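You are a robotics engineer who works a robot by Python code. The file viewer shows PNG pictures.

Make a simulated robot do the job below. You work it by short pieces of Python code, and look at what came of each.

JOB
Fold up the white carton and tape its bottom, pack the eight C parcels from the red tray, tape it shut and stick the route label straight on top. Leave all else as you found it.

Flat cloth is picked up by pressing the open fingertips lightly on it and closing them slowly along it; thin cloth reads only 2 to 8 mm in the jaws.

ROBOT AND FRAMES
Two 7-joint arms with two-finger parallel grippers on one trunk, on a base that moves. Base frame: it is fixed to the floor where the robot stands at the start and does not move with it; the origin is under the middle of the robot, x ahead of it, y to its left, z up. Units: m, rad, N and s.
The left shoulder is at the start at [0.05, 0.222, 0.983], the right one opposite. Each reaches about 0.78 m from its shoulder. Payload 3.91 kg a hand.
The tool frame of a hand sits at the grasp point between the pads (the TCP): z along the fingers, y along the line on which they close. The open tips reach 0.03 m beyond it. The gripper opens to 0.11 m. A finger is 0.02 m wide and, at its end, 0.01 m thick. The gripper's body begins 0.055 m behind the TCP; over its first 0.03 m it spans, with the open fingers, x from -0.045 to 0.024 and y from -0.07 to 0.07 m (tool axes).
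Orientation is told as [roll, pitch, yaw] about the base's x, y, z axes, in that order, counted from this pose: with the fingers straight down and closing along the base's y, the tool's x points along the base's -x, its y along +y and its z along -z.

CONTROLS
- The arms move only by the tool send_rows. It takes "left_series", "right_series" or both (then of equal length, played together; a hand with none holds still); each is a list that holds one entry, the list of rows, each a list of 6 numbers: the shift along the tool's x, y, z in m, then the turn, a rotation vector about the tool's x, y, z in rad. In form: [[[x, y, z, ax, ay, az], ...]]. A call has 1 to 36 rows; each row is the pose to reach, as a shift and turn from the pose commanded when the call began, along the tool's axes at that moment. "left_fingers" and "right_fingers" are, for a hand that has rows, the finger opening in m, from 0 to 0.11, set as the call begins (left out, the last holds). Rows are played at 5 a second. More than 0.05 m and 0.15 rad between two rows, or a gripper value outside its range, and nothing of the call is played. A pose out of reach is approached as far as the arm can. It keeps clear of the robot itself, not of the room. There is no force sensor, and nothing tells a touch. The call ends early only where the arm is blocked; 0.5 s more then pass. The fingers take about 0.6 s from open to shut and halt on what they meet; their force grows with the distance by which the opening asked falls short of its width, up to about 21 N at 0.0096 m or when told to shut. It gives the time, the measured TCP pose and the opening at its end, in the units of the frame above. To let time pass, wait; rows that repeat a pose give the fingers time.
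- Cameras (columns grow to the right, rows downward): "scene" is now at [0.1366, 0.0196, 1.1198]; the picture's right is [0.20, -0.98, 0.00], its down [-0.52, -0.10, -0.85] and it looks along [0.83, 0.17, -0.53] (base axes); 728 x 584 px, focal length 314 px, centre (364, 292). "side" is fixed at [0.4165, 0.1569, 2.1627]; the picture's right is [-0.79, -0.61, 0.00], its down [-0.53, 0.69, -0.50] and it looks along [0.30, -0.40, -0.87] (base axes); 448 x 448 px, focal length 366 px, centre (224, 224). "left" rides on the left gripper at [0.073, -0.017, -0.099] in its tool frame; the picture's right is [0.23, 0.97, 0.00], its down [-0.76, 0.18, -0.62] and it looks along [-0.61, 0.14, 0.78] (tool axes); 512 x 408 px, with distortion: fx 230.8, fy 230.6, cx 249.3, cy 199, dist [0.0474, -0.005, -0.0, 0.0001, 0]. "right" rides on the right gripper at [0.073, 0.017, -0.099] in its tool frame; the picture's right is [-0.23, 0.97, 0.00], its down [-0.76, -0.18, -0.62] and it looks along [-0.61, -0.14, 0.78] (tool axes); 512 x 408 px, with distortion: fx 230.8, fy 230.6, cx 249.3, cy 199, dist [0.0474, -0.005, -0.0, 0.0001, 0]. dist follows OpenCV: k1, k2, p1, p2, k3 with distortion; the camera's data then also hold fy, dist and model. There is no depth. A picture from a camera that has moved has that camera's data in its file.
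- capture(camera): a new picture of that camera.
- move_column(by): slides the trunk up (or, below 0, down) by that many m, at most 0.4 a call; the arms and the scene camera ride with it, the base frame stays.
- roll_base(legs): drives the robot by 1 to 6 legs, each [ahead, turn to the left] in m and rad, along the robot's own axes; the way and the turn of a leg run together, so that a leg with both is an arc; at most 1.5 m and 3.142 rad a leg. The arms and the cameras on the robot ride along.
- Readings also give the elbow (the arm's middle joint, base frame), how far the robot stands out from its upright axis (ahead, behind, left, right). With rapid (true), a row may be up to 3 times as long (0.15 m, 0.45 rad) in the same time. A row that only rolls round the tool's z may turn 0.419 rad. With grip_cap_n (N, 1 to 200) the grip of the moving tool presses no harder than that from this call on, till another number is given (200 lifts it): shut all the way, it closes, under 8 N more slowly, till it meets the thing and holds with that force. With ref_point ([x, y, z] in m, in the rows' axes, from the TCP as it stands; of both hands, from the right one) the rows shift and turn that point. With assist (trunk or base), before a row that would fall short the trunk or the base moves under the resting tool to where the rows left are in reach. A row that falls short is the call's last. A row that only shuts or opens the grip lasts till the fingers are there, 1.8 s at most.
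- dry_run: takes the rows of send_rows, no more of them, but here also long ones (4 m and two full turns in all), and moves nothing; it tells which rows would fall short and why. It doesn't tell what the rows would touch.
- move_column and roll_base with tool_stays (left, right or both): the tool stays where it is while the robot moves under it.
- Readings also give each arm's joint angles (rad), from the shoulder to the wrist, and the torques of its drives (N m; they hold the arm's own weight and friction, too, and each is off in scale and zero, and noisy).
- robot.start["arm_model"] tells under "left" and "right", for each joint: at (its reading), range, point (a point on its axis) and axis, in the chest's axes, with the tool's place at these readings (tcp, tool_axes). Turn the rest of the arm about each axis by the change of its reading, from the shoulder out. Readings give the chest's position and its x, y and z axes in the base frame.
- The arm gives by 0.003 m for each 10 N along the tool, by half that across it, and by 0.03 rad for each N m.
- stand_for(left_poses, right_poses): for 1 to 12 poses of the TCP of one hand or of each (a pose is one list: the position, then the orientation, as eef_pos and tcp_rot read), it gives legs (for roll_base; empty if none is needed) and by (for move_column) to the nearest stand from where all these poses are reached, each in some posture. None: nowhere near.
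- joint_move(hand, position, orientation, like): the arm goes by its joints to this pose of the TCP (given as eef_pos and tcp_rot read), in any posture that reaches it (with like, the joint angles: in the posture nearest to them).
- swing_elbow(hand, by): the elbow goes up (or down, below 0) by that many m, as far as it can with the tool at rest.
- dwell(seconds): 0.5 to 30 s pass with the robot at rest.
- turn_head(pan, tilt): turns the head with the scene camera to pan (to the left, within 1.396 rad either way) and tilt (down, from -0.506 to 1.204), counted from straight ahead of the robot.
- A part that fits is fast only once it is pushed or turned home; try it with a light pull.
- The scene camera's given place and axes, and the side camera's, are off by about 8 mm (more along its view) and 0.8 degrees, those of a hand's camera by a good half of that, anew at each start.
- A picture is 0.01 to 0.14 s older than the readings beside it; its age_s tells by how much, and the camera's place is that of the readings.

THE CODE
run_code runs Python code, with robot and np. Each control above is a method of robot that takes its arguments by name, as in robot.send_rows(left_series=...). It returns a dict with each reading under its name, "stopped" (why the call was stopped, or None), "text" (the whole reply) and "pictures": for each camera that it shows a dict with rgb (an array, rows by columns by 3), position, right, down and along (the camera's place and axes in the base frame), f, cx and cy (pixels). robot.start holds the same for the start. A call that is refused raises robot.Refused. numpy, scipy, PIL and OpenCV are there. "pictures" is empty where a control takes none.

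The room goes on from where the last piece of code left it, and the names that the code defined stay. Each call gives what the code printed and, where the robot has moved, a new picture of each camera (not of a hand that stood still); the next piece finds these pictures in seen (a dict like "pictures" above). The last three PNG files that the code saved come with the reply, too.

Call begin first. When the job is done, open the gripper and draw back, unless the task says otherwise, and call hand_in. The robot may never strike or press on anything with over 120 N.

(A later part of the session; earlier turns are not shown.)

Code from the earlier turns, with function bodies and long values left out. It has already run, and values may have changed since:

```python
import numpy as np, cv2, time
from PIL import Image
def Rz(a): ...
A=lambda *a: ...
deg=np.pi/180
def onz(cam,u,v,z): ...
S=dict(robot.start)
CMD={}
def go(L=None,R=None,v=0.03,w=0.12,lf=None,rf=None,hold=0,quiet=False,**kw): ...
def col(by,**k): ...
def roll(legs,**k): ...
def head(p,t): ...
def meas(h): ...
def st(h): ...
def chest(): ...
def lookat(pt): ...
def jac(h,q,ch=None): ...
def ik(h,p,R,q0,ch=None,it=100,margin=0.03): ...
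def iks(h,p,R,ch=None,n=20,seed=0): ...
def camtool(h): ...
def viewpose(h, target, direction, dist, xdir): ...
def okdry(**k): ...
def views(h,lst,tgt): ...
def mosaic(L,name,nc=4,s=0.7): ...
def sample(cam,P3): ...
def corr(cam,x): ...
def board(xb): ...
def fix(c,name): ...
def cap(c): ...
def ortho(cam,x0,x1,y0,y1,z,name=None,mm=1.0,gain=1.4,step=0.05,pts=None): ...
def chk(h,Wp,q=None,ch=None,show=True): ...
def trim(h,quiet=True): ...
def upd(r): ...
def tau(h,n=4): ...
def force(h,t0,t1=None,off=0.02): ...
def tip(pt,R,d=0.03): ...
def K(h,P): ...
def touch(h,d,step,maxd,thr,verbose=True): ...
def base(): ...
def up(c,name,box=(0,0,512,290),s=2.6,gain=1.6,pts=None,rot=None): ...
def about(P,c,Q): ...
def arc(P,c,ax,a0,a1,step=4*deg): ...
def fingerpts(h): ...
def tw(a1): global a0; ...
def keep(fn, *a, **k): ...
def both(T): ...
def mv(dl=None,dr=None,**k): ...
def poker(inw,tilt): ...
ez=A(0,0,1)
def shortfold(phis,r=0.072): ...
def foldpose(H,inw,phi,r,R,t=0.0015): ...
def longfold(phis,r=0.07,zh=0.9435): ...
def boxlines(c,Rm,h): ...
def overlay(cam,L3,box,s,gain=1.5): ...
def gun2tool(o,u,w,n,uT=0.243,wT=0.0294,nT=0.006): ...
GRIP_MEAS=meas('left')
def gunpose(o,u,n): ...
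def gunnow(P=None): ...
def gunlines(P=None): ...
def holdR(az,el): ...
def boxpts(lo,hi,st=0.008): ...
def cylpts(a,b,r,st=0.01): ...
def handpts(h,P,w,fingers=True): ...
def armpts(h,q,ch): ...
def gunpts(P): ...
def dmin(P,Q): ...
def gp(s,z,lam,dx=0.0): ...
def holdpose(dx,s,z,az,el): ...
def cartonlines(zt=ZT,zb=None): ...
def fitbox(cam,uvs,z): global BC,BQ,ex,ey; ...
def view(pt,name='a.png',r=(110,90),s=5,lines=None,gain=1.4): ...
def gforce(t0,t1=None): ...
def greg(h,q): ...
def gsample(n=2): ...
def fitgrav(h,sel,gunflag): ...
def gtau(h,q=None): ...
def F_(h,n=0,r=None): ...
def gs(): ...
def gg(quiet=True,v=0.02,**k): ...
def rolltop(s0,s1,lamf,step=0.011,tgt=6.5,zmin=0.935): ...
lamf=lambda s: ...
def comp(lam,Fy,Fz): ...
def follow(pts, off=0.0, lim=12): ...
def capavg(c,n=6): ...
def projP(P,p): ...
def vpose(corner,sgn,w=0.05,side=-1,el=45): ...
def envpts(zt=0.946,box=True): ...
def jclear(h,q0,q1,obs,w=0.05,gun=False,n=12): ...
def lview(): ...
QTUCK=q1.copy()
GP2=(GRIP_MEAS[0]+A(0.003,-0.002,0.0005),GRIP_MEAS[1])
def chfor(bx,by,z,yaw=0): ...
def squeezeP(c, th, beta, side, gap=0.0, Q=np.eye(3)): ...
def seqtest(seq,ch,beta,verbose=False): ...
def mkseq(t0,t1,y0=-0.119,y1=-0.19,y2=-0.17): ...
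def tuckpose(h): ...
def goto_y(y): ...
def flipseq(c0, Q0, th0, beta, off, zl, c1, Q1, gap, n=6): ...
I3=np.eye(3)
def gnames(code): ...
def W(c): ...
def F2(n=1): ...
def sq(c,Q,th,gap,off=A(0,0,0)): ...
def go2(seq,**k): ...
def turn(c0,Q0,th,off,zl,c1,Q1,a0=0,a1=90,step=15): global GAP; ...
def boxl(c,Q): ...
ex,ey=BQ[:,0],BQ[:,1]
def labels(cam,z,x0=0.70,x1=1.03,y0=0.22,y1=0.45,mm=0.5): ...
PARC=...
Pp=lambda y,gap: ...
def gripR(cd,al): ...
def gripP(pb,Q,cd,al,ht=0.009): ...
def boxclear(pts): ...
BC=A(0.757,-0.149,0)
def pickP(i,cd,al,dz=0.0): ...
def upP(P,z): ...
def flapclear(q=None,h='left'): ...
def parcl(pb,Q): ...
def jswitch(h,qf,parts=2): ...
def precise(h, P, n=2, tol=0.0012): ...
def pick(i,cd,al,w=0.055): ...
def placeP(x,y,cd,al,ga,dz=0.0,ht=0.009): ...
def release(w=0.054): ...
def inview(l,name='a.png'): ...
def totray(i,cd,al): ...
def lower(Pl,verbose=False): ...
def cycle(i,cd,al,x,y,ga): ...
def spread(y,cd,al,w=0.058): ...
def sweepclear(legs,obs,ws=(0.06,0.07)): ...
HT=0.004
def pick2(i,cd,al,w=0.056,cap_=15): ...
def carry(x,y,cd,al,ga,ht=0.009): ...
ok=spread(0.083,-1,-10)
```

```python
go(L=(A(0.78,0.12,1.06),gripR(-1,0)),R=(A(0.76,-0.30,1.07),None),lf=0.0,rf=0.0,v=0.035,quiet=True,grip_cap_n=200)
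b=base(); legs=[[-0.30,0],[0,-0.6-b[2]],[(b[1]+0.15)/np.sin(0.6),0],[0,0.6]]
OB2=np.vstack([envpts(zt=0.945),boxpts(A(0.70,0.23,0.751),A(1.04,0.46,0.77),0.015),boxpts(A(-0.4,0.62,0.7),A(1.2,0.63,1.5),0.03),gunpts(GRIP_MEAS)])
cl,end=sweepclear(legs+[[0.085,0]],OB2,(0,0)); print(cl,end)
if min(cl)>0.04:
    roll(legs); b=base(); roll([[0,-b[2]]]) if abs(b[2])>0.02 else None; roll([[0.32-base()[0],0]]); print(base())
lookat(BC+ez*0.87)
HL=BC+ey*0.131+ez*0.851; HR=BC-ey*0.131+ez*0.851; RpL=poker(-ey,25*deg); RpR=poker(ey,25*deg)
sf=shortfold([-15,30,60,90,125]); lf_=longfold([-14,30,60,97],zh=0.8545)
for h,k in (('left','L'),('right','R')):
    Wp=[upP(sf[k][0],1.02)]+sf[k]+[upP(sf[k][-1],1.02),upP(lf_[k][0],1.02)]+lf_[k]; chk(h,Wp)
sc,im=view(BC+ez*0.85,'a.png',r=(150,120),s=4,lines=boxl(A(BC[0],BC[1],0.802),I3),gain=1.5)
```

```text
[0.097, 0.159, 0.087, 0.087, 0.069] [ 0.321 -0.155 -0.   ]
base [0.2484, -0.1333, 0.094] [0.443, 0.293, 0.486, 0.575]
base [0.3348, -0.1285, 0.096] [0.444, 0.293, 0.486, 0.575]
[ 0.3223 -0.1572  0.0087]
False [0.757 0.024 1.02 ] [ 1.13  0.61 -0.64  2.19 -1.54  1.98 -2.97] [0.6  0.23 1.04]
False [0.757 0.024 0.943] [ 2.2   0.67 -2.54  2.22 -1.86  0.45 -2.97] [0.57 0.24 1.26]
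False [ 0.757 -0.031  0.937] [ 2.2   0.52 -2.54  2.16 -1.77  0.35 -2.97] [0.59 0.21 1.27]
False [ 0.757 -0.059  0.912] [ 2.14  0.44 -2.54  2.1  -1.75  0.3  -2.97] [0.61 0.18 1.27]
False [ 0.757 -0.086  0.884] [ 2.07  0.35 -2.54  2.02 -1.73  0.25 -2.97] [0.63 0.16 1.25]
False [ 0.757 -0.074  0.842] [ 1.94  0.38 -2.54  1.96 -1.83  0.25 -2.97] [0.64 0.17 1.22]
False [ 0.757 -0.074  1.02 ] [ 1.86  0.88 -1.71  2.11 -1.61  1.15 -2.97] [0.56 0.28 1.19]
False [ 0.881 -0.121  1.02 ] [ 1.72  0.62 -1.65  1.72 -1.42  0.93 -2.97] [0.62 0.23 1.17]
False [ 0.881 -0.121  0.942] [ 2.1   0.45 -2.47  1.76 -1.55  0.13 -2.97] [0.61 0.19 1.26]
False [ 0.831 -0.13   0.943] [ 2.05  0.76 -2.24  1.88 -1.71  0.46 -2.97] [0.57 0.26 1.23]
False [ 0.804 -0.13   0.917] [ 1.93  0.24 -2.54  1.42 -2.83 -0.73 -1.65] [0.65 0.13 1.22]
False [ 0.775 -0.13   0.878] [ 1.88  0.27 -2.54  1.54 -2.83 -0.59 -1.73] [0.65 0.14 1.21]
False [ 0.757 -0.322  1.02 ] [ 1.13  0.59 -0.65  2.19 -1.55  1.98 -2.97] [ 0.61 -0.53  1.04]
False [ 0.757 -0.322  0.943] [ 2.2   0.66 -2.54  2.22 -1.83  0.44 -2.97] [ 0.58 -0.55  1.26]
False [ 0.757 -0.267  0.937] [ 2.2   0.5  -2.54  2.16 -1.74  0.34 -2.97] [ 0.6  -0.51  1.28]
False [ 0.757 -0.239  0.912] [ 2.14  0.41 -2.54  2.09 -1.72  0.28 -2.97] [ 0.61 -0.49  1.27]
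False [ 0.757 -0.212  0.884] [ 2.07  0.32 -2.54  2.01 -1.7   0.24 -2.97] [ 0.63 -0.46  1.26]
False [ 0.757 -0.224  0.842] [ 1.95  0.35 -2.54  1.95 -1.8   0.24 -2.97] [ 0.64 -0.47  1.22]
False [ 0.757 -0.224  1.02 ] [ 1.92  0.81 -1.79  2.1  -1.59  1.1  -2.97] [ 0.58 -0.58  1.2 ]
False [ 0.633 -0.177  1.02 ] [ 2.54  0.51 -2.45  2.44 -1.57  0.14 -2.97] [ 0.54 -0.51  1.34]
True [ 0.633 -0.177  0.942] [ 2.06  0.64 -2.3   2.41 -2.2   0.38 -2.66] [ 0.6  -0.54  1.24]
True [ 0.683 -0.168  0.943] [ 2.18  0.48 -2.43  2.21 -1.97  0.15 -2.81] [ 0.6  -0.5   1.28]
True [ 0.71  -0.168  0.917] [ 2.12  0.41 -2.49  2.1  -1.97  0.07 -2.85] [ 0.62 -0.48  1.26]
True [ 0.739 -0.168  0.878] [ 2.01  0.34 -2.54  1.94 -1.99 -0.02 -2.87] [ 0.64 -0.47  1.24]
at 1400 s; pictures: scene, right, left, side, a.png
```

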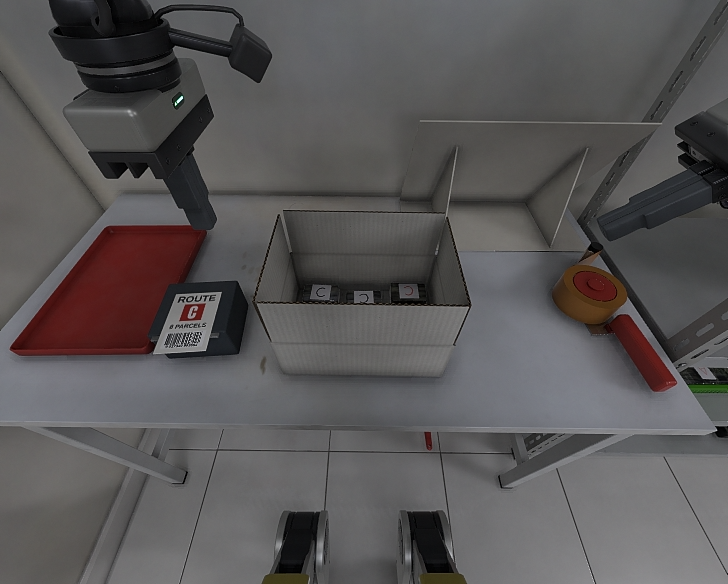

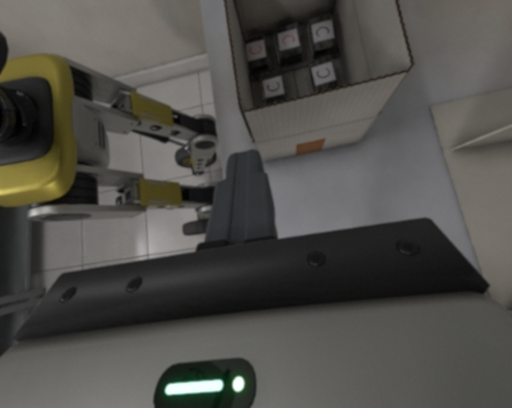

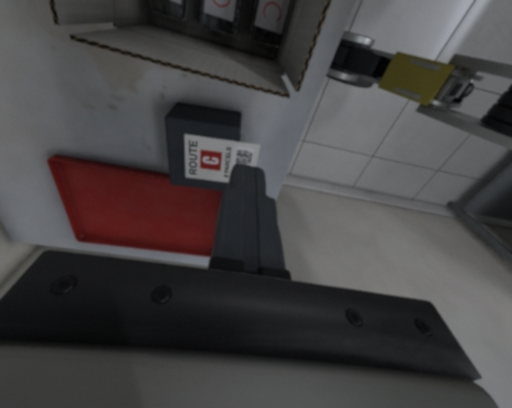

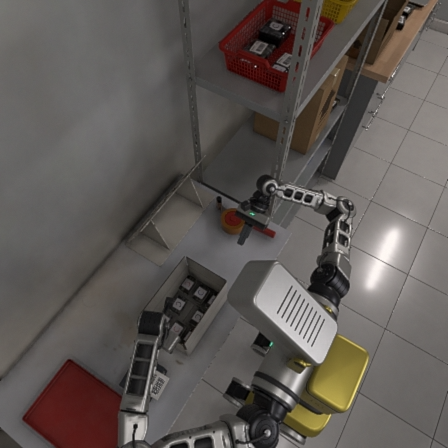

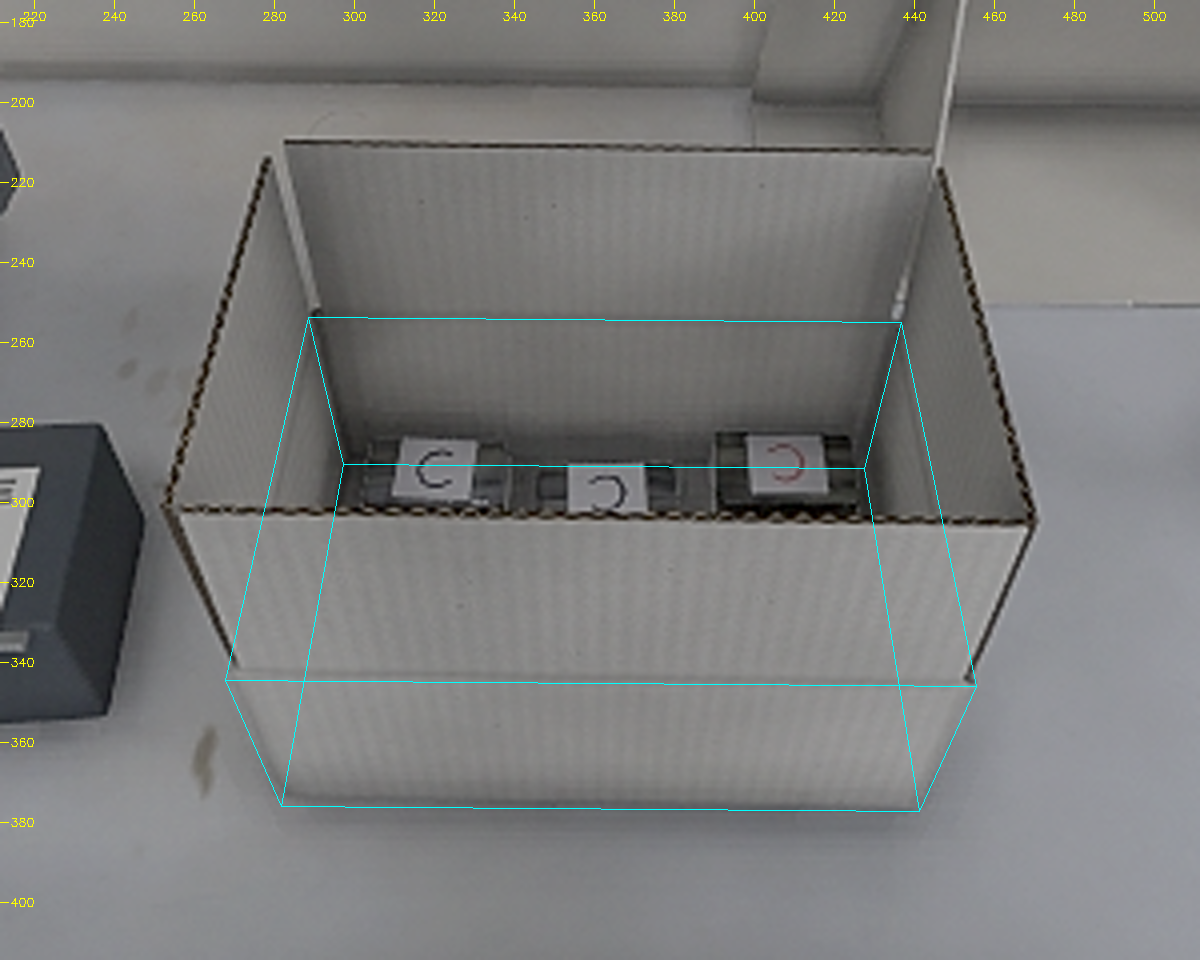

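```python
pp=np.array([onz(sc,*uv,0.943)[:2] for uv in ((283,210),(444,212.5),(256,301.5),(469,305),(278.5,214),(253.5,300),(446.5,217),(470,304))])
print((pp-A(0.7555,-0.1495)).round(4),pp.mean(0))
print(np.degrees(np.arctan2(-(pp[0]-pp[1]+pp[2]-pp[3])[0],(pp[0]-pp[1]+pp[2]-pp[3])[1])))
QF={}
for h,k,s_ in (('left','L',1),('right','R',-1)):
    q0=np.array(S[h+'_joint angles']); P0=(sf[k][0][0]*A(1,1,0)+A(0,0.05*s_,1.03),sf[k][0][1])
    q1,ok=ik(h,*P0,A(1.7,1.1,-1.7,2.0,1.5,-1.2,-0.6),None); QF[h]=q1
    o_='right' if h=='left' else 'left'
    ob=np.vstack([OB2,handpts(o_,meas(o_),0),armpts(o_,np.array(S[o_+'_joint angles']),None)])
    print(h,ok,q0.round(2),q1.round(2),jclear(h,q0,q1,ob,0))
    q=q1
    for P_ in sf[k]: q=chk(h,[P_],q=q); print('      ',flapclear(q,h))
    chk(h,[upP(sf[k][-1],1.0),upP(lf_[k][0],1.0)]+lf_[k],q=q)
```

```text
[[ 0.0987  0.1267]
 [ 0.0962 -0.1267]
 [-0.084   0.1284]
 [-0.0866 -0.1278]
 [ 0.0883  0.1319]
 [-0.0817  0.1319]
 [ 0.0848 -0.1288]
 [-0.085  -0.1293]] [ 0.7593 -0.1487]
-0.5734153717108613
left True [ 2.02  0.81 -1.71  1.96 -1.21  1.63 -0.44] [ 1.76  1.07 -1.6   1.76  2.03 -1.42 -0.89] [0.09, 0.099, 0.145, 0.2, 0.225, 0.229, 0.223, 0.201, 0.174, 0.142, 0.101, 0.092]
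True [0.757 0.024 0.943] [ 1.61  0.98 -1.68  1.82  1.89 -1.17 -0.81] [0.55 0.3  1.14]
       0.165
True [ 0.757 -0.031  0.937] [ 1.61  0.84 -1.7   1.83  1.84 -1.11 -0.67] [0.58 0.28 1.14]
       0.133
True [ 0.757 -0.059  0.912] [ 1.57  0.76 -1.73  1.81  1.78 -1.05 -0.61] [0.6  0.26 1.13]
       0.1
True [ 0.757 -0.086  0.884] [ 1.52  0.67 -1.76  1.77  1.72 -0.98 -0.56] [0.61 0.24 1.12]
       0.067
True [ 0.757 -0.074  0.842] [ 1.44  0.68 -1.79  1.73  1.67 -0.91 -0.61] [0.61 0.24 1.1 ]
       0.029
True [ 0.757 -0.074  1.   ] [ 1.72  0.72 -1.64  1.8   1.91 -1.2  -0.54] [0.6  0.25 1.17]
True [ 0.881 -0.121  1.   ] [ 1.57  0.3  -1.52  0.86  2.22 -1.4  -0.98] [0.66 0.14 1.13]
True [ 0.881 -0.121  0.942] [ 1.47  0.29 -1.54  0.84  2.2  -1.33 -1.05] [0.66 0.13 1.1 ]
True [ 0.831 -0.13   0.943] [ 1.47  0.44 -1.56  1.23  2.16 -1.19 -0.87] [0.64 0.18 1.11]
True [ 0.804 -0.13   0.917] [ 1.43  0.51 -1.59  1.37  2.12 -1.1  -0.83] [0.63 0.19 1.1 ]
True [ 0.775 -0.13   0.878] [ 1.37  0.56 -1.64  1.48  2.06 -0.99 -0.81] [0.63 0.21 1.08]
right True [ 0.74  1.3  -0.39  1.97 -0.92  1.49 -0.92] [ 1.76  1.07 -1.59  1.79  2.02 -1.4  -0.85] [0.074, 0.076, 0.078, 0.079, 0.081, 0.082, 0.083, 0.084, 0.085, 0.079, 0.086, 0.087]
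True [ 0.757 -0.322  0.943] [ 1.61  0.97 -1.68  1.84  1.87 -1.16 -0.77] [ 0.56 -0.61  1.14]
       0.165
True [ 0.757 -0.267  0.937] [ 1.61  0.82 -1.7   1.84  1.82 -1.1  -0.62] [ 0.59 -0.58  1.14]
       0.133
True [ 0.757 -0.239  0.912] [ 1.57  0.74 -1.73  1.81  1.76 -1.04 -0.57] [ 0.61 -0.56  1.13]
       0.1
True [ 0.757 -0.212  0.884] [ 1.52  0.64 -1.76  1.77  1.7  -0.98 -0.52] [ 0.62 -0.54  1.12]
       0.067
True [ 0.757 -0.224  0.842] [ 1.44  0.66 -1.79  1.73  1.66 -0.91 -0.57] [ 0.62 -0.54  1.1 ]
       0.029
True [ 0.757 -0.224  1.   ] [ 1.72  0.7  -1.63  1.8   1.89 -1.19 -0.5 ] [ 0.61 -0.55  1.17]
True [ 0.633 -0.177  1.   ] [ 1.71  0.84 -1.67  2.42  1.39 -0.82  0.03] [ 0.58 -0.59  1.16]
True [ 0.633 -0.177  0.942] [ 1.57  0.83 -1.78  2.41  1.14 -0.75  0.08] [ 0.59 -0.58  1.13]
True [ 0.683 -0.168  0.943] [ 1.61  0.76 -1.79  2.21  1.32 -0.69 -0.1 ] [ 0.6  -0.57  1.14]
True [ 0.71  -0.168  0.917] [ 1.56  0.73 -1.82  2.1   1.35 -0.64 -0.21] [ 0.61 -0.56  1.13]
True [ 0.739 -0.168  0.878] [ 1.49  0.68 -1.85  1.94  1.39 -0.57 -0.36] [ 0.61 -0.55  1.11]
at 1400 s; pictures: none, as the robot has not moved
```

```python
BC=A(0.759,-0.149,0); BQ=Rz(-0.4*deg); ex,ey=BQ[:,0],BQ[:,1]
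jswitch('left',QF['left'],3); jswitch('right',QF['right'],3)
HL=BC+ey*0.131+ez*0.851; HR=BC-ey*0.131+ez*0.851; RpL=poker(-ey,25*deg); RpR=poker(ey,25*deg)
sf=shortfold([-15]); go(L=[upP(sf['L'][0],1.0)]+sf['L'],R=[upP(sf['R'][0],1.0)]+sf['R'],v=0.02,quiet=True); print(F2(2))
for a0,a1 in ((-15,15),(15,45),(45,75),(75,100)):
    sf=shortfold(np.linspace(a0,a1,5)[1:])
    if not okdry(**sf): break
    ok=go(**sf,v=0.01,quiet=True); Fl,Fr=F2(1); print(a1,Fl,Fr,flapclear(),flapclear(h='right'),ok)
    if not ok or max(np.linalg.norm(Fl),np.linalg.norm(Fr))>9: break
```

```text
L p=[ 0.7324 -0.1284  1.2132] z=[ 0.02 -0.99 -0.14] y=[-0.84 -0.09  0.54] w=0.0000 err=[0.7 0.4 0.6] 0.003 q=[ 1.99  0.89 -1.73  1.89 -0.06  0.61 -0.65] el=[0.55 0.29 1.21]
L p=[0.9068 0.0076 1.1938] z=[ 0.84 -0.51 -0.15] y=[ 0.13 -0.07  0.99] w=0.0000 err=[0.2 0.2 0.1] 0.003 q=[ 1.85  0.98 -1.63  1.82  0.96 -0.4  -0.75] el=[0.54 0.3  1.18]
L p=[0.7561 0.0736 1.0281] z=[-0.   -0.42 -0.91] y=[ 1. -0. -0.] w=0.0000 err=[-2.1 -0.2 -0.8] 0.002 q=[ 1.7   1.07 -1.52  1.76  2.   -1.44 -0.88] el=[0.53 0.32 1.16]
R p=[ 0.7815 -0.346   1.2556] z=[0.36 0.87 0.35] y=[ 0.84 -0.14 -0.52] w=0.0002 err=[0.1 0.9 0.2] 0.001 q=[ 1.06  1.22 -0.78  1.91  0.06  0.52 -0.9 ] el=[ 0.48 -0.65  1.09]
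R p=[ 0.9062 -0.3901  1.1682] z=[ 0.88  0.46 -0.13] y=[-0.2   0.1  -0.98] w=0.0002 err=[ 0.  -0.2 -0.5] 0.006 q=[ 1.48  1.15 -1.25  1.84  1.06 -0.43 -0.86] el=[ 0.51 -0.64  1.13]
R p=[ 0.7581 -0.3712  1.0275] z=[-0.    0.42 -0.91] y=[-1.  0.  0.] w=0.0002 err=[1.1 0.6 1.1] 0.003 q=[ 1.7   1.07 -1.52  1.78  1.99 -1.42 -0.84] el=[ 0.53 -0.63  1.16]
(array([-0.1,  0.1,  0.4]), array([0. , 0.1, 0.2]))
15 [-0.1 -2.9 -0.6] [-0.2  2.9 -0.5] 0.147 0.147 True
45 [ 0.9 -3.5 -1.2] [ 0.1  2.7 -2.1] 0.119 0.118 True
75 [ 0.5 -3.3 -2.2] [-0.4  2.5 -2. ] 0.087 0.086 True
100 [-0.3  2.2 -2.6] [-0.3 -2.7 -2.5] 0.057 0.056 True
at 1422 s; pictures: scene, right, left, side
```

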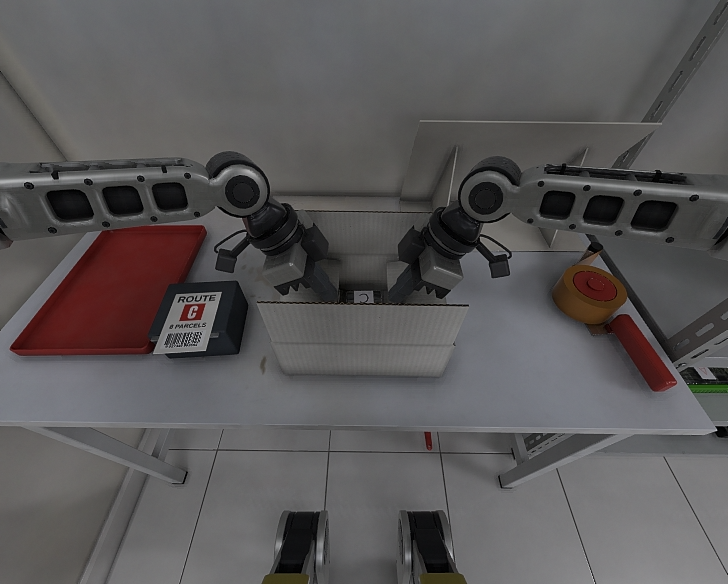

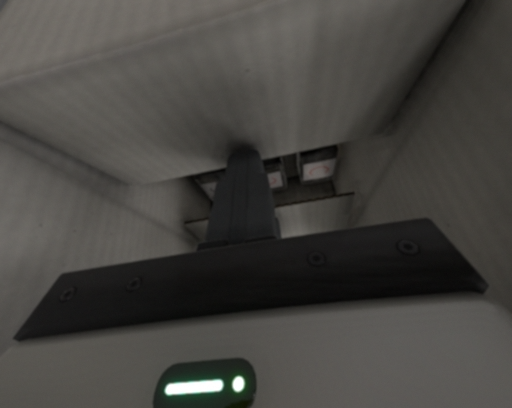

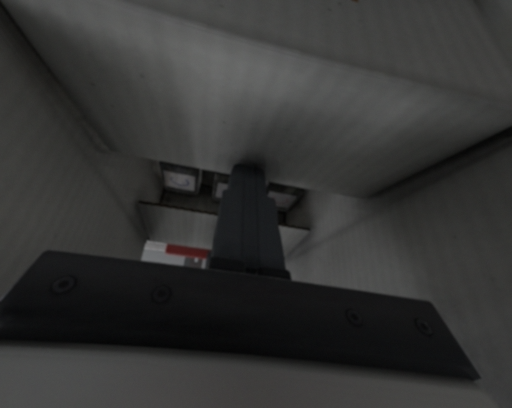

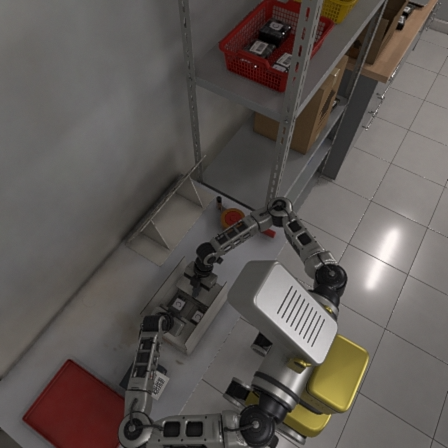

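```python
for a0,a1 in ((100,114),(114,126)):
    sf=shortfold(np.linspace(a0,a1,4)[1:])
    if not okdry(**sf): break
    ok=go(**sf,v=0.01,quiet=True); Fl,Fr=F2(1); print(a1,Fl,Fr,flapclear(),flapclear(h='right'),ok)
    if not ok or max(np.linalg.norm(Fl),np.linalg.norm(Fr))>9: break
robot.dwell(seconds=1.5)
sf=shortfold(np.linspace(a1,60,8)[1:]); go(**sf,v=0.015,quiet=True)
go(L=(CMD['left'][0]+A(0,0.06,0.10),None),R=(CMD['right'][0]+A(0,-0.06,0.10),None),v=0.03,quiet=True)
l=cap('left'); r=cap('right')
def flapl(H,inw,ph,ax,half): 
    d=inw*np.sin(ph*deg)+ez*np.cos(ph*deg); return [np.array([H-ax*half,H-ax*half+d*0.088,H+ax*half+d*0.088,H+ax*half])]
sc,im=view(BC+ez*0.87,'a.png',r=(130,100),s=4.5,lines=flapl(HL,-ey,90,ex,0.086)+flapl(HR,ey,90,ex,0.086),gain=1.5)
```

```text
114 [-0.3  1.2 -2.3] [ 0.2 -0.8 -2.6] 0.041 0.04 True
126 [ 0.   1.8 -2.5] [-0.  -1.4 -2.5] 0.03 0.029 True
at 1429 s; pictures: scene, right, left, side, a.png
```

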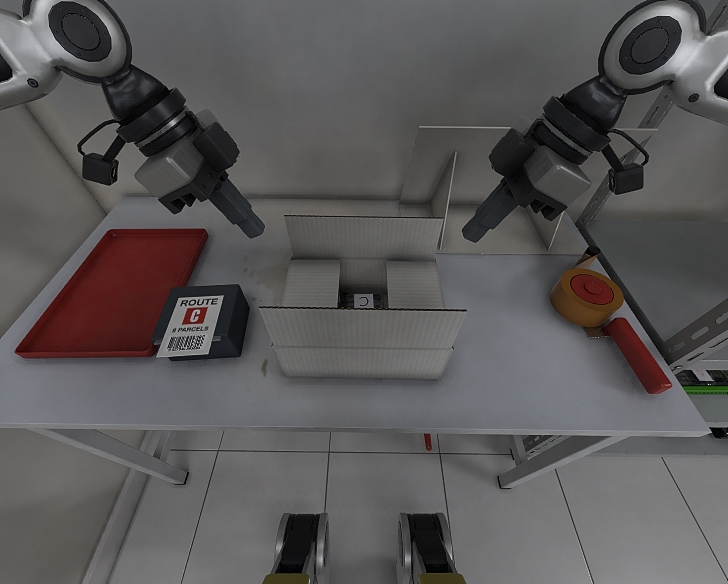

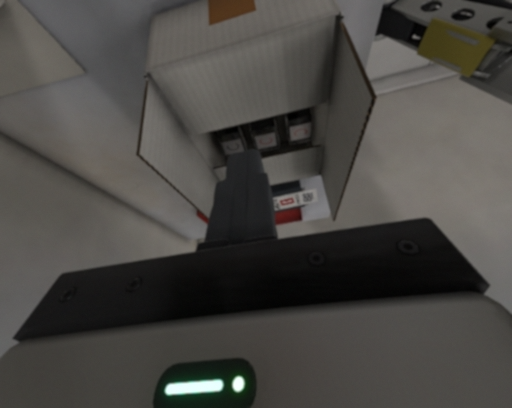

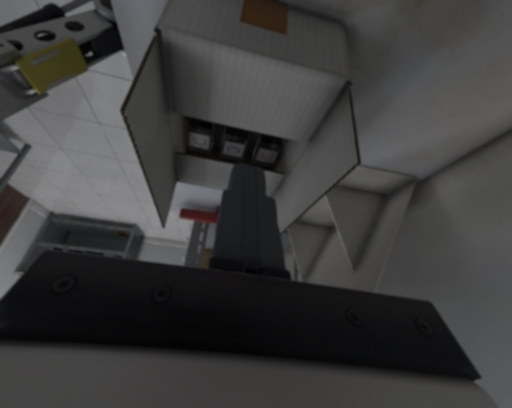

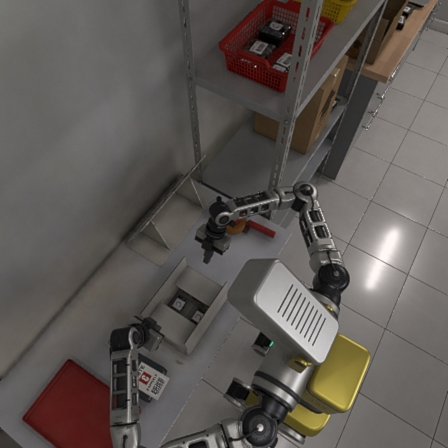

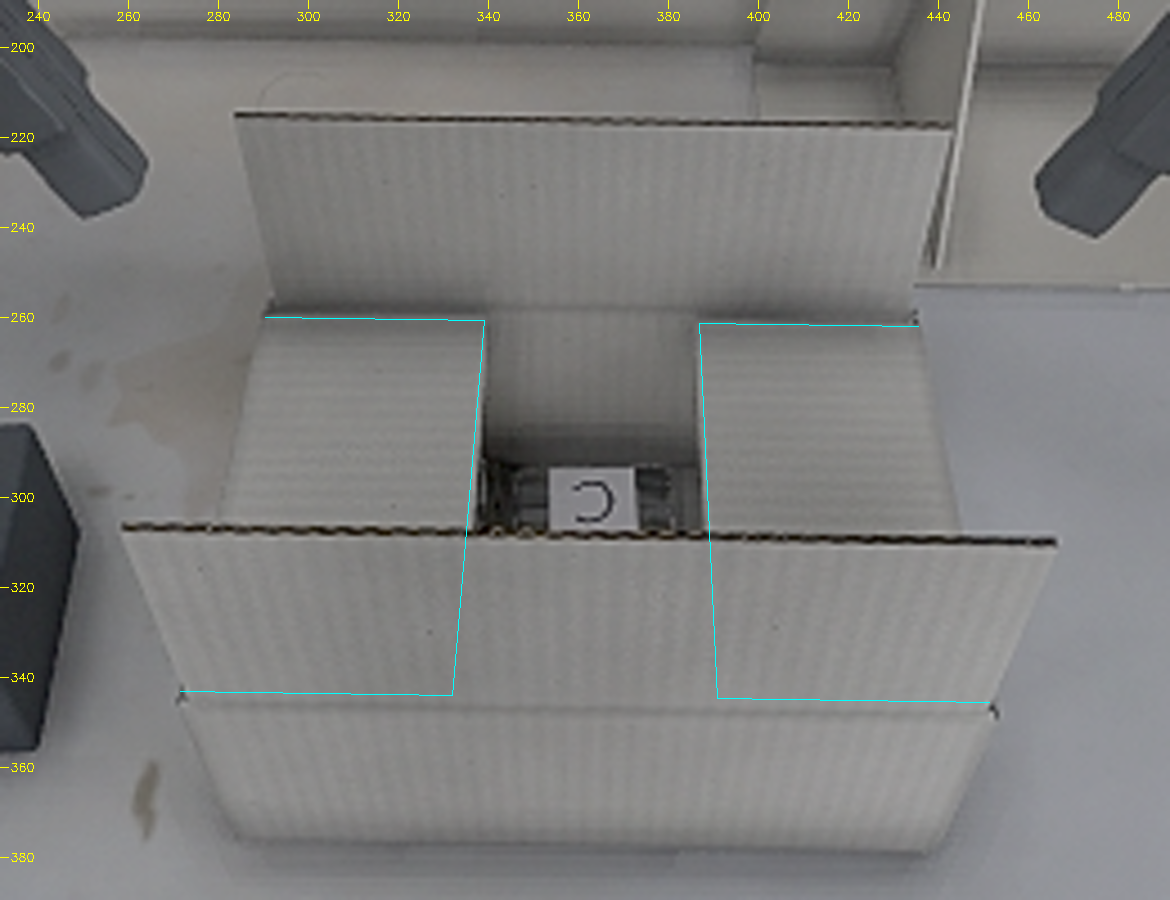

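```python
lf_=longfold([-14],zh=0.8545); mvv=dict(L=[upP(lf_['L'][0],1.0)]+lf_['L'],R=[upP(lf_['R'][0],1.0)]+lf_['R'])
if okdry(**mvv):
    go(**mvv,v=0.025,quiet=True); print(F2(2))
    for a0,a1 in ((-14,15),(15,45),(45,72),(72,86),(86,91),(91,94),(94,97)):
        lf_=longfold(np.linspace(a0,a1,4)[1:],zh=0.8545)
        if not okdry(**lf_): break
        ok=go(**lf_,v=0.01,quiet=True); Fl,Fr=F2(1); print(a1,Fl,Fr,ok)
        if not ok or max(np.linalg.norm(Fl),np.linalg.norm(Fr))>10: break
sc,im=view(BC+ez*0.87,'a.png',r=(130,100),s=4.5,lines=boxl(A(BC[0],BC[1],0.804),BQ),gain=1.5)
```

```text
(array([-0.1,  0.4,  0.7]), array([-0. , -0.1,  0.3]))
15 [-4.4  0.4 -0.5] [ 4.5  0.3 -0. ] True
45 [-4.3 -0.3 -3.7] [ 4.2  0.2 -4. ] True
72 [-0.2  0.7 -5.5] [ 0.3  1.5 -5.2] True
86 [-3.5 -0.6 -3.2] [ 3.6  1.8 -4. ] True
91 [-3.1  1.1 -3.8] [ 3.   1.4 -3.4] True
94 [-3.2  2.  -3.1] [ 3.3 -0.3 -3.6] True
97 [-0.6  0.8 -7.1] [ 2.  -0.1 -6.8] True
at 1445 s; pictures: scene, right, left, side, a.png
```

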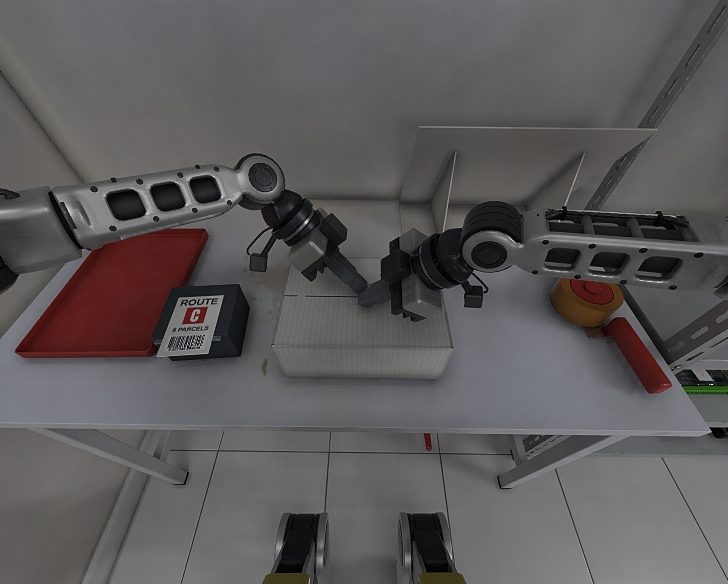

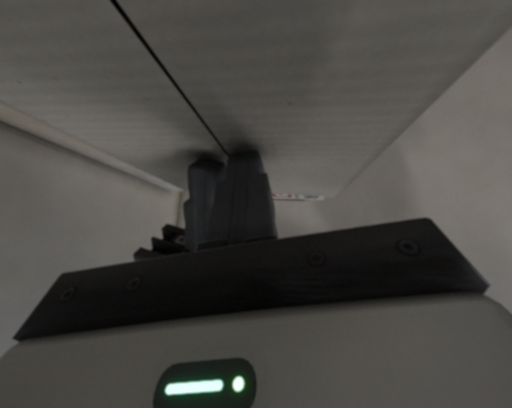

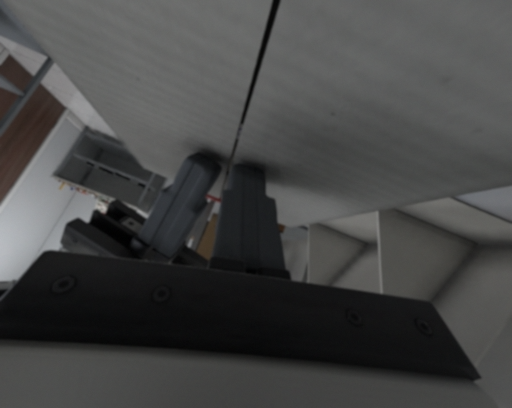

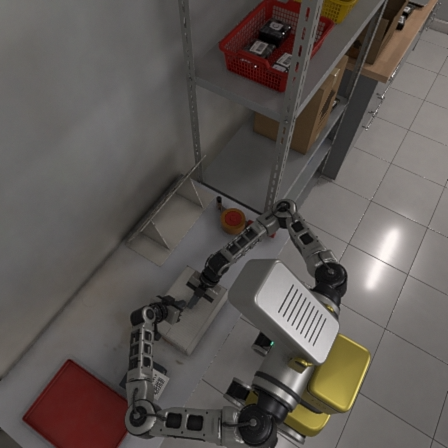

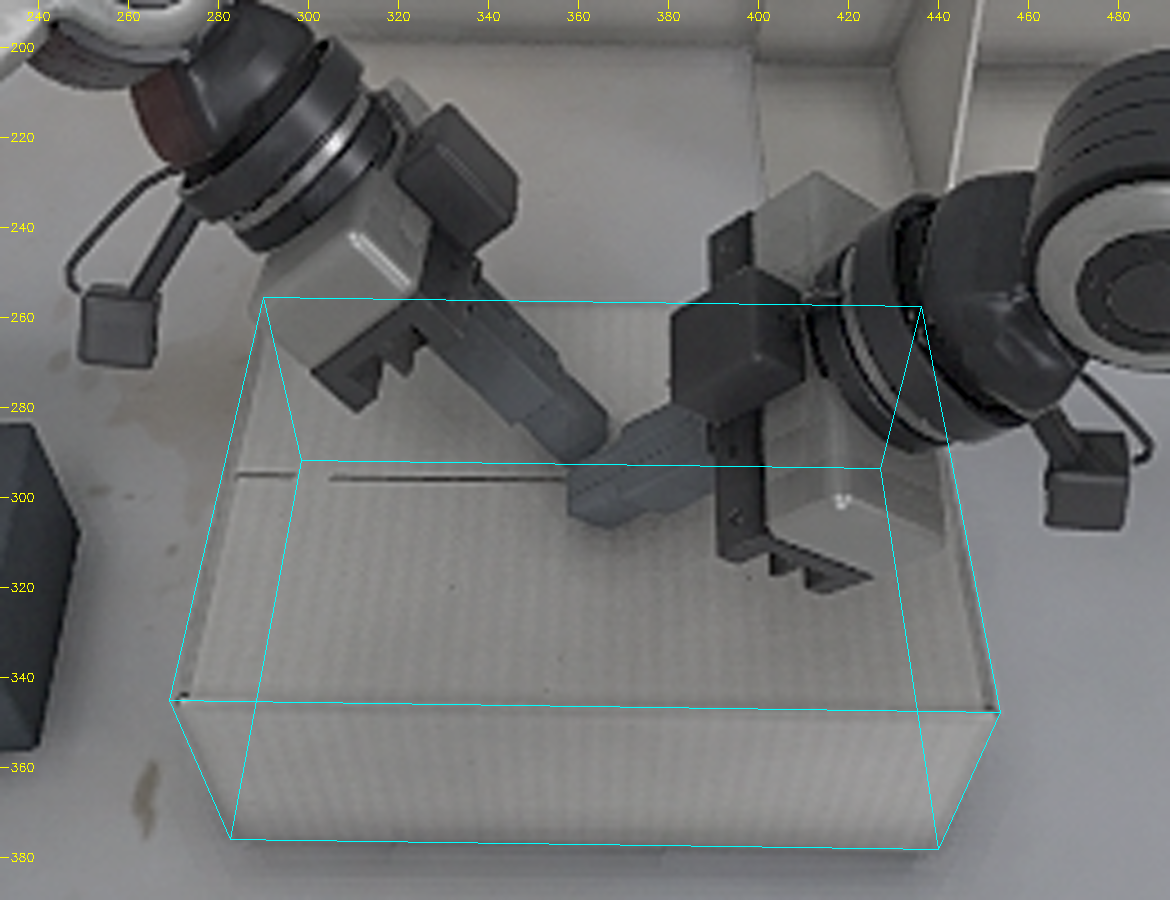

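```python
upd(robot.dwell(seconds=15))
for h in ('left','right'): print(h,handpts(h,meas(h),0.0)[:,2].min().round(4),F_(h,1))
lf_=longfold(np.linspace(97,60,6)[1:],zh=0.8545); go(**lf_,v=0.012,quiet=True)
go(L=(CMD['left'][0]+A(-0.03,0.10,0.08),None),R=(CMD['right'][0]+A(0.03,-0.10,0.08),None),v=0.03,quiet=True)
sc,im=view(BC+ez*0.87,'a.png',r=(130,100),s=4.5,lines=boxl(A(BC[0],BC[1],0.804),BQ),gain=1.5)
```

```text
left 0.8521 [-0.5  0.6 -7. ]
right 0.8537 [ 1.7 -0.1 -6.8]
at 1464 s; pictures: scene, right, left, side, a.png
```

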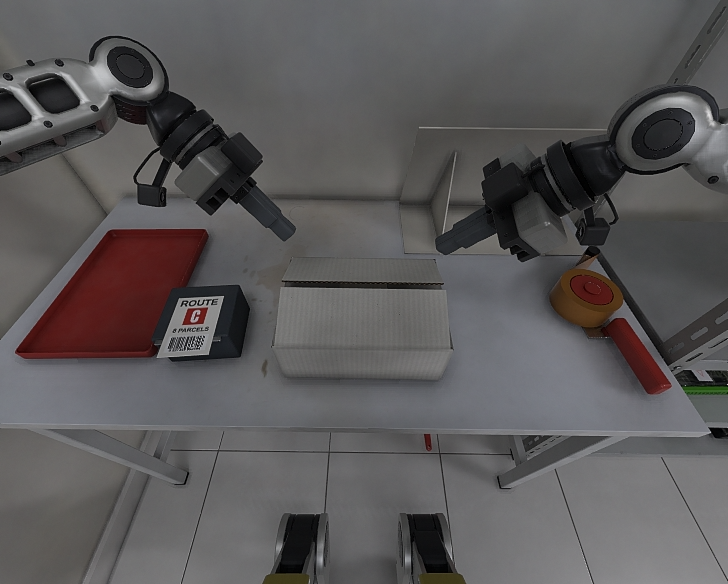

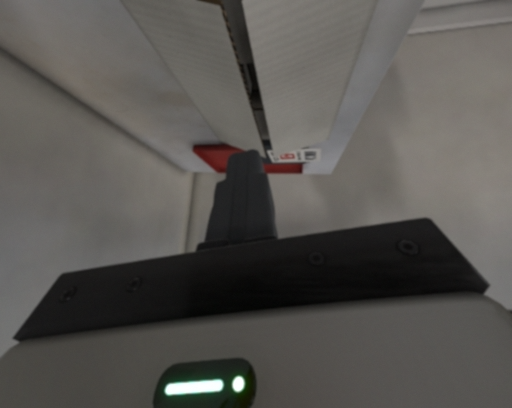

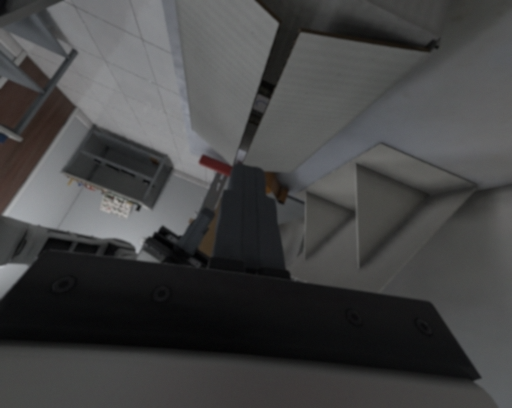

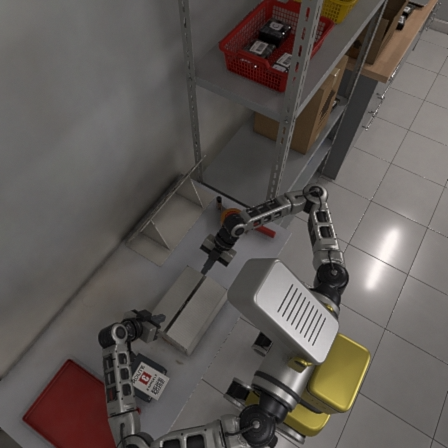

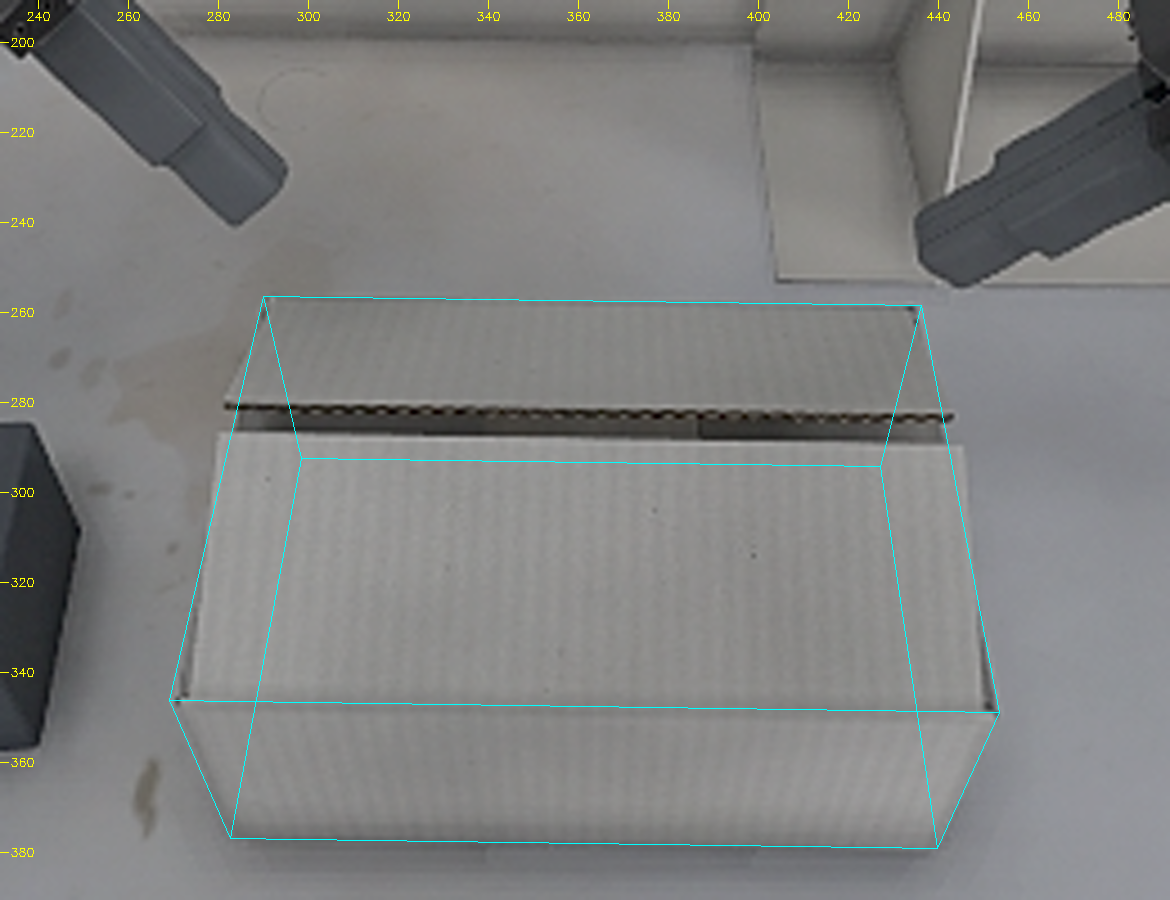

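```python
go(L=(CMD['left'][0]+A(0,0.06,0.0),None),R=(CMD['right'][0]+A(0,-0.06,0.0),None),v=0.03,quiet=True)
roll([[-base()[0],0]]); col(1.16-chest()[0][2])
OB2=np.vstack([envpts(zt=0.89),boxpts(A(0.70,0.23,0.751),A(1.04,0.46,0.77),0.015),boxpts(A(-0.4,0.62,0.7),A(1.2,0.63,1.5),0.03),gunpts(GRIP_MEAS)])
def bodypts(h,w=0.05): return np.vstack([handpts(h,meas(h),w),armpts(h,np.array(S[h+'_joint angles']),None)])
def tuck(h):
    PT=tuckpose(h); q0=np.array(S[h+'_joint angles']); q1,ok=ik(h,*PT,QTUCK,None); o_='right' if h=='left' else 'left'
    cl=jclear(h,q0,q1,np.vstack([OB2,bodypts(o_)])); print(h,ok,min(cl))
    if ok and min(cl)>0.04: jswitch(h,q1,2); return True
    return False
if tuck('left') and tuck('right'): print(goto_y(-0.616))
```

```text
base [0.0088, -0.1563, 0.094] [0.544, 0.293, 0.513, 0.557]
chest [0.008, -0.1568, 1.1574] [-0.402, 0.08]
left True 0.123
L p=[0.4574 0.0003 0.8662] z=[ 0.28 -0.47 -0.84] y=[ 0.54 -0.65  0.54] w=0.0000 err=[ 0.1  0.8 -0.8] 0.005 q=[ 0.65  0.82 -0.83  1.85  1.18 -1.15 -1.74] el=[0.18 0.27 1.  ]
L p=[0.4325 0.1253 0.8523] z=[ 0.8 -0.  -0.6] y=[ 0. -1.  0.] w=0.0000 err=[-1.  -0.4 -0.6] 0.005 q=[-0.15  0.75 -0.23  2.15  0.14 -0.95 -2.45] el=[0.03 0.26 0.94]
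right True 0.143
R p=[ 0.4498 -0.2986  0.9287] z=[ 0.49  0.52 -0.7 ] y=[-0.27 -0.68 -0.68] w=0.0002 err=[-0.6 -0.1  0.9] 0.001 q=[ 0.66  0.95 -0.84  2.1   1.03 -0.96 -1.71] el=[ 0.17 -0.61  1.02]
R p=[ 0.4361 -0.4348  0.8532] z=[ 0.8   0.01 -0.6 ] y=[ 0.01 -1.   -0.  ] w=0.0002 err=[-0.1 -1.1  0.4] 0.004 q=[-0.14  0.75 -0.24  2.16  0.13 -0.95 -2.44] el=[ 0.03 -0.58  0.94]
base [0.0097, -0.1579, 1.649] [0.47, 0.293, 0.494, 0.492]
base [0.0465, -0.6057, 1.657] [0.47, 0.293, 0.494, 0.492]
base [0.0468, -0.6073, 0.11] [0.47, 0.293, 0.494, 0.492]
[-0.0063 -0.6091  0.0227]
at 1489 s; pictures: scene, right, left, side
```

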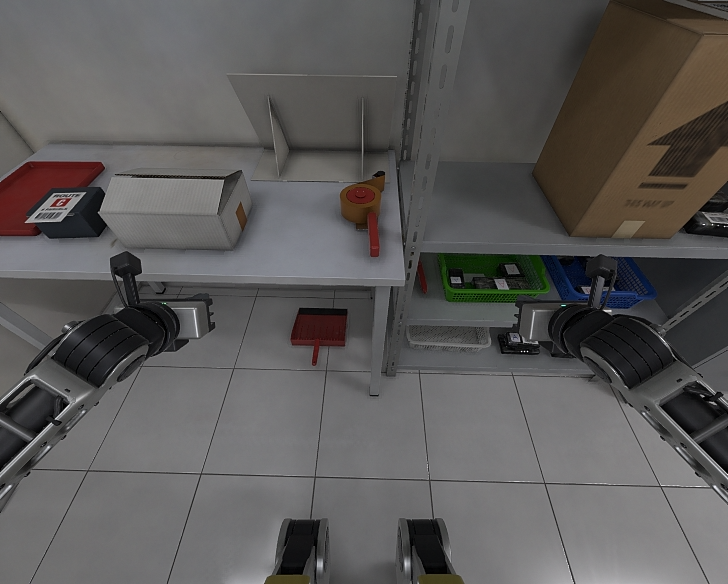

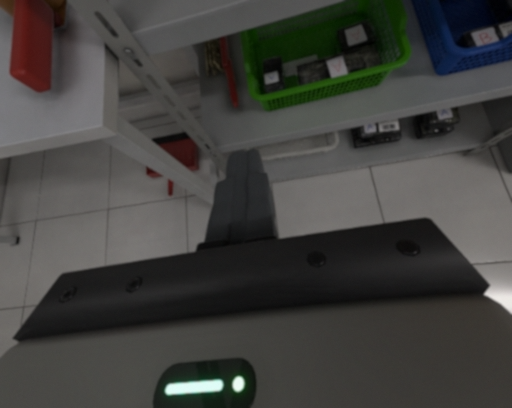

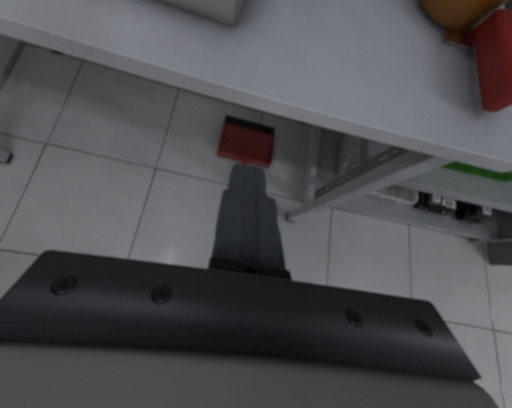

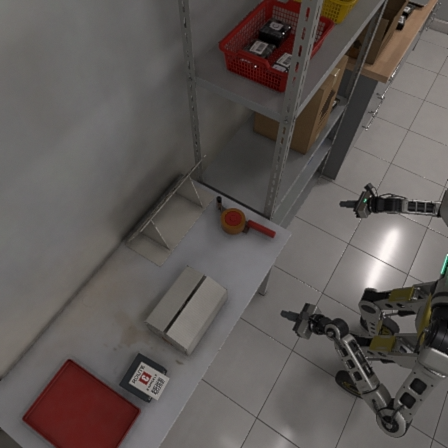

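```python
b=base(); PREG=(GP2[0]-GP2[1][:,2]*0.11,GP2[1])
P_=(PREG[0]+A(b[0]-0.097,0,chest()[0][2]-1.09),PREG[1]); q0=np.array(S['left_joint angles']); q1,ok=ik('left',*P_,A(1.35,0.13,-2.1,1.79,0.04,-1.67,-1.02),None)
cl=jclear('left',q0,q1,np.vstack([OB2,bodypts('right')])); print(ok,q1.round(2),cl)
if ok and min(cl)>0.04:
    jswitch('left',q1,2); roll([[0.097-b[0],-b[2]]]); col(1.09-chest()[0][2])
    c=precise('left',PREG); go(L=CMD['left'],lf=0.05,hold=2,quiet=True,grip_cap_n=200); print(st('left'),c)
    l=cap('left'); Image.fromarray(overlay(l,gunlines(GP2),(100,0,400,260),3.5,gain=1.6)).save('b.png')
```

```text
True [ 1.34  0.06 -2.08  1.7   0.06 -1.63 -1.05] [0.157, 0.141, 0.13, 0.126, 0.127, 0.132, 0.138, 0.122, 0.106, 0.1, 0.102, 0.11]
L p=[ 0.4411 -0.5812  0.8417] z=[ 0.68 -0.2  -0.71] y=[ 0.03 -0.95  0.3 ] w=0.0000 err=[0.5 0.1 0. ] 0.005 q=[ 0.61  0.4  -1.16  1.93  0.1  -1.3  -1.74] el=[ 0.2  -0.28  0.93]
L p=[ 0.4785 -0.6195  0.8888] z=[ 0.95  0.05 -0.31] y=[ 0.05 -1.    0.  ] w=0.0000 err=[-0.1  0.8  0.3] 0.001 q=[ 1.31  0.08 -2.04  1.7   0.03 -1.63 -1.09] el=[ 0.32 -0.37  1.08]
base [0.1515, -0.5918, 0.085] [0.517, 0.293, 0.293, 0.492]
chest [0.1491, -0.5941, 1.0885] [-0.332, 0.151]
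L p=[ 0.5817 -0.6191  0.8184] z=[ 0.95  0.05 -0.31] y=[ 0.05 -1.    0.  ] w=0.0506 err=[-2.2 -0.1 -0.9] 0.002 q=[ 1.31  0.1  -2.04  1.72  0.03 -1.65 -1.09] el=[ 0.43 -0.37  1.01] [0.0021 0.0012 0.0009]
at 1500 s; pictures: scene, right, left, side, b.png
```

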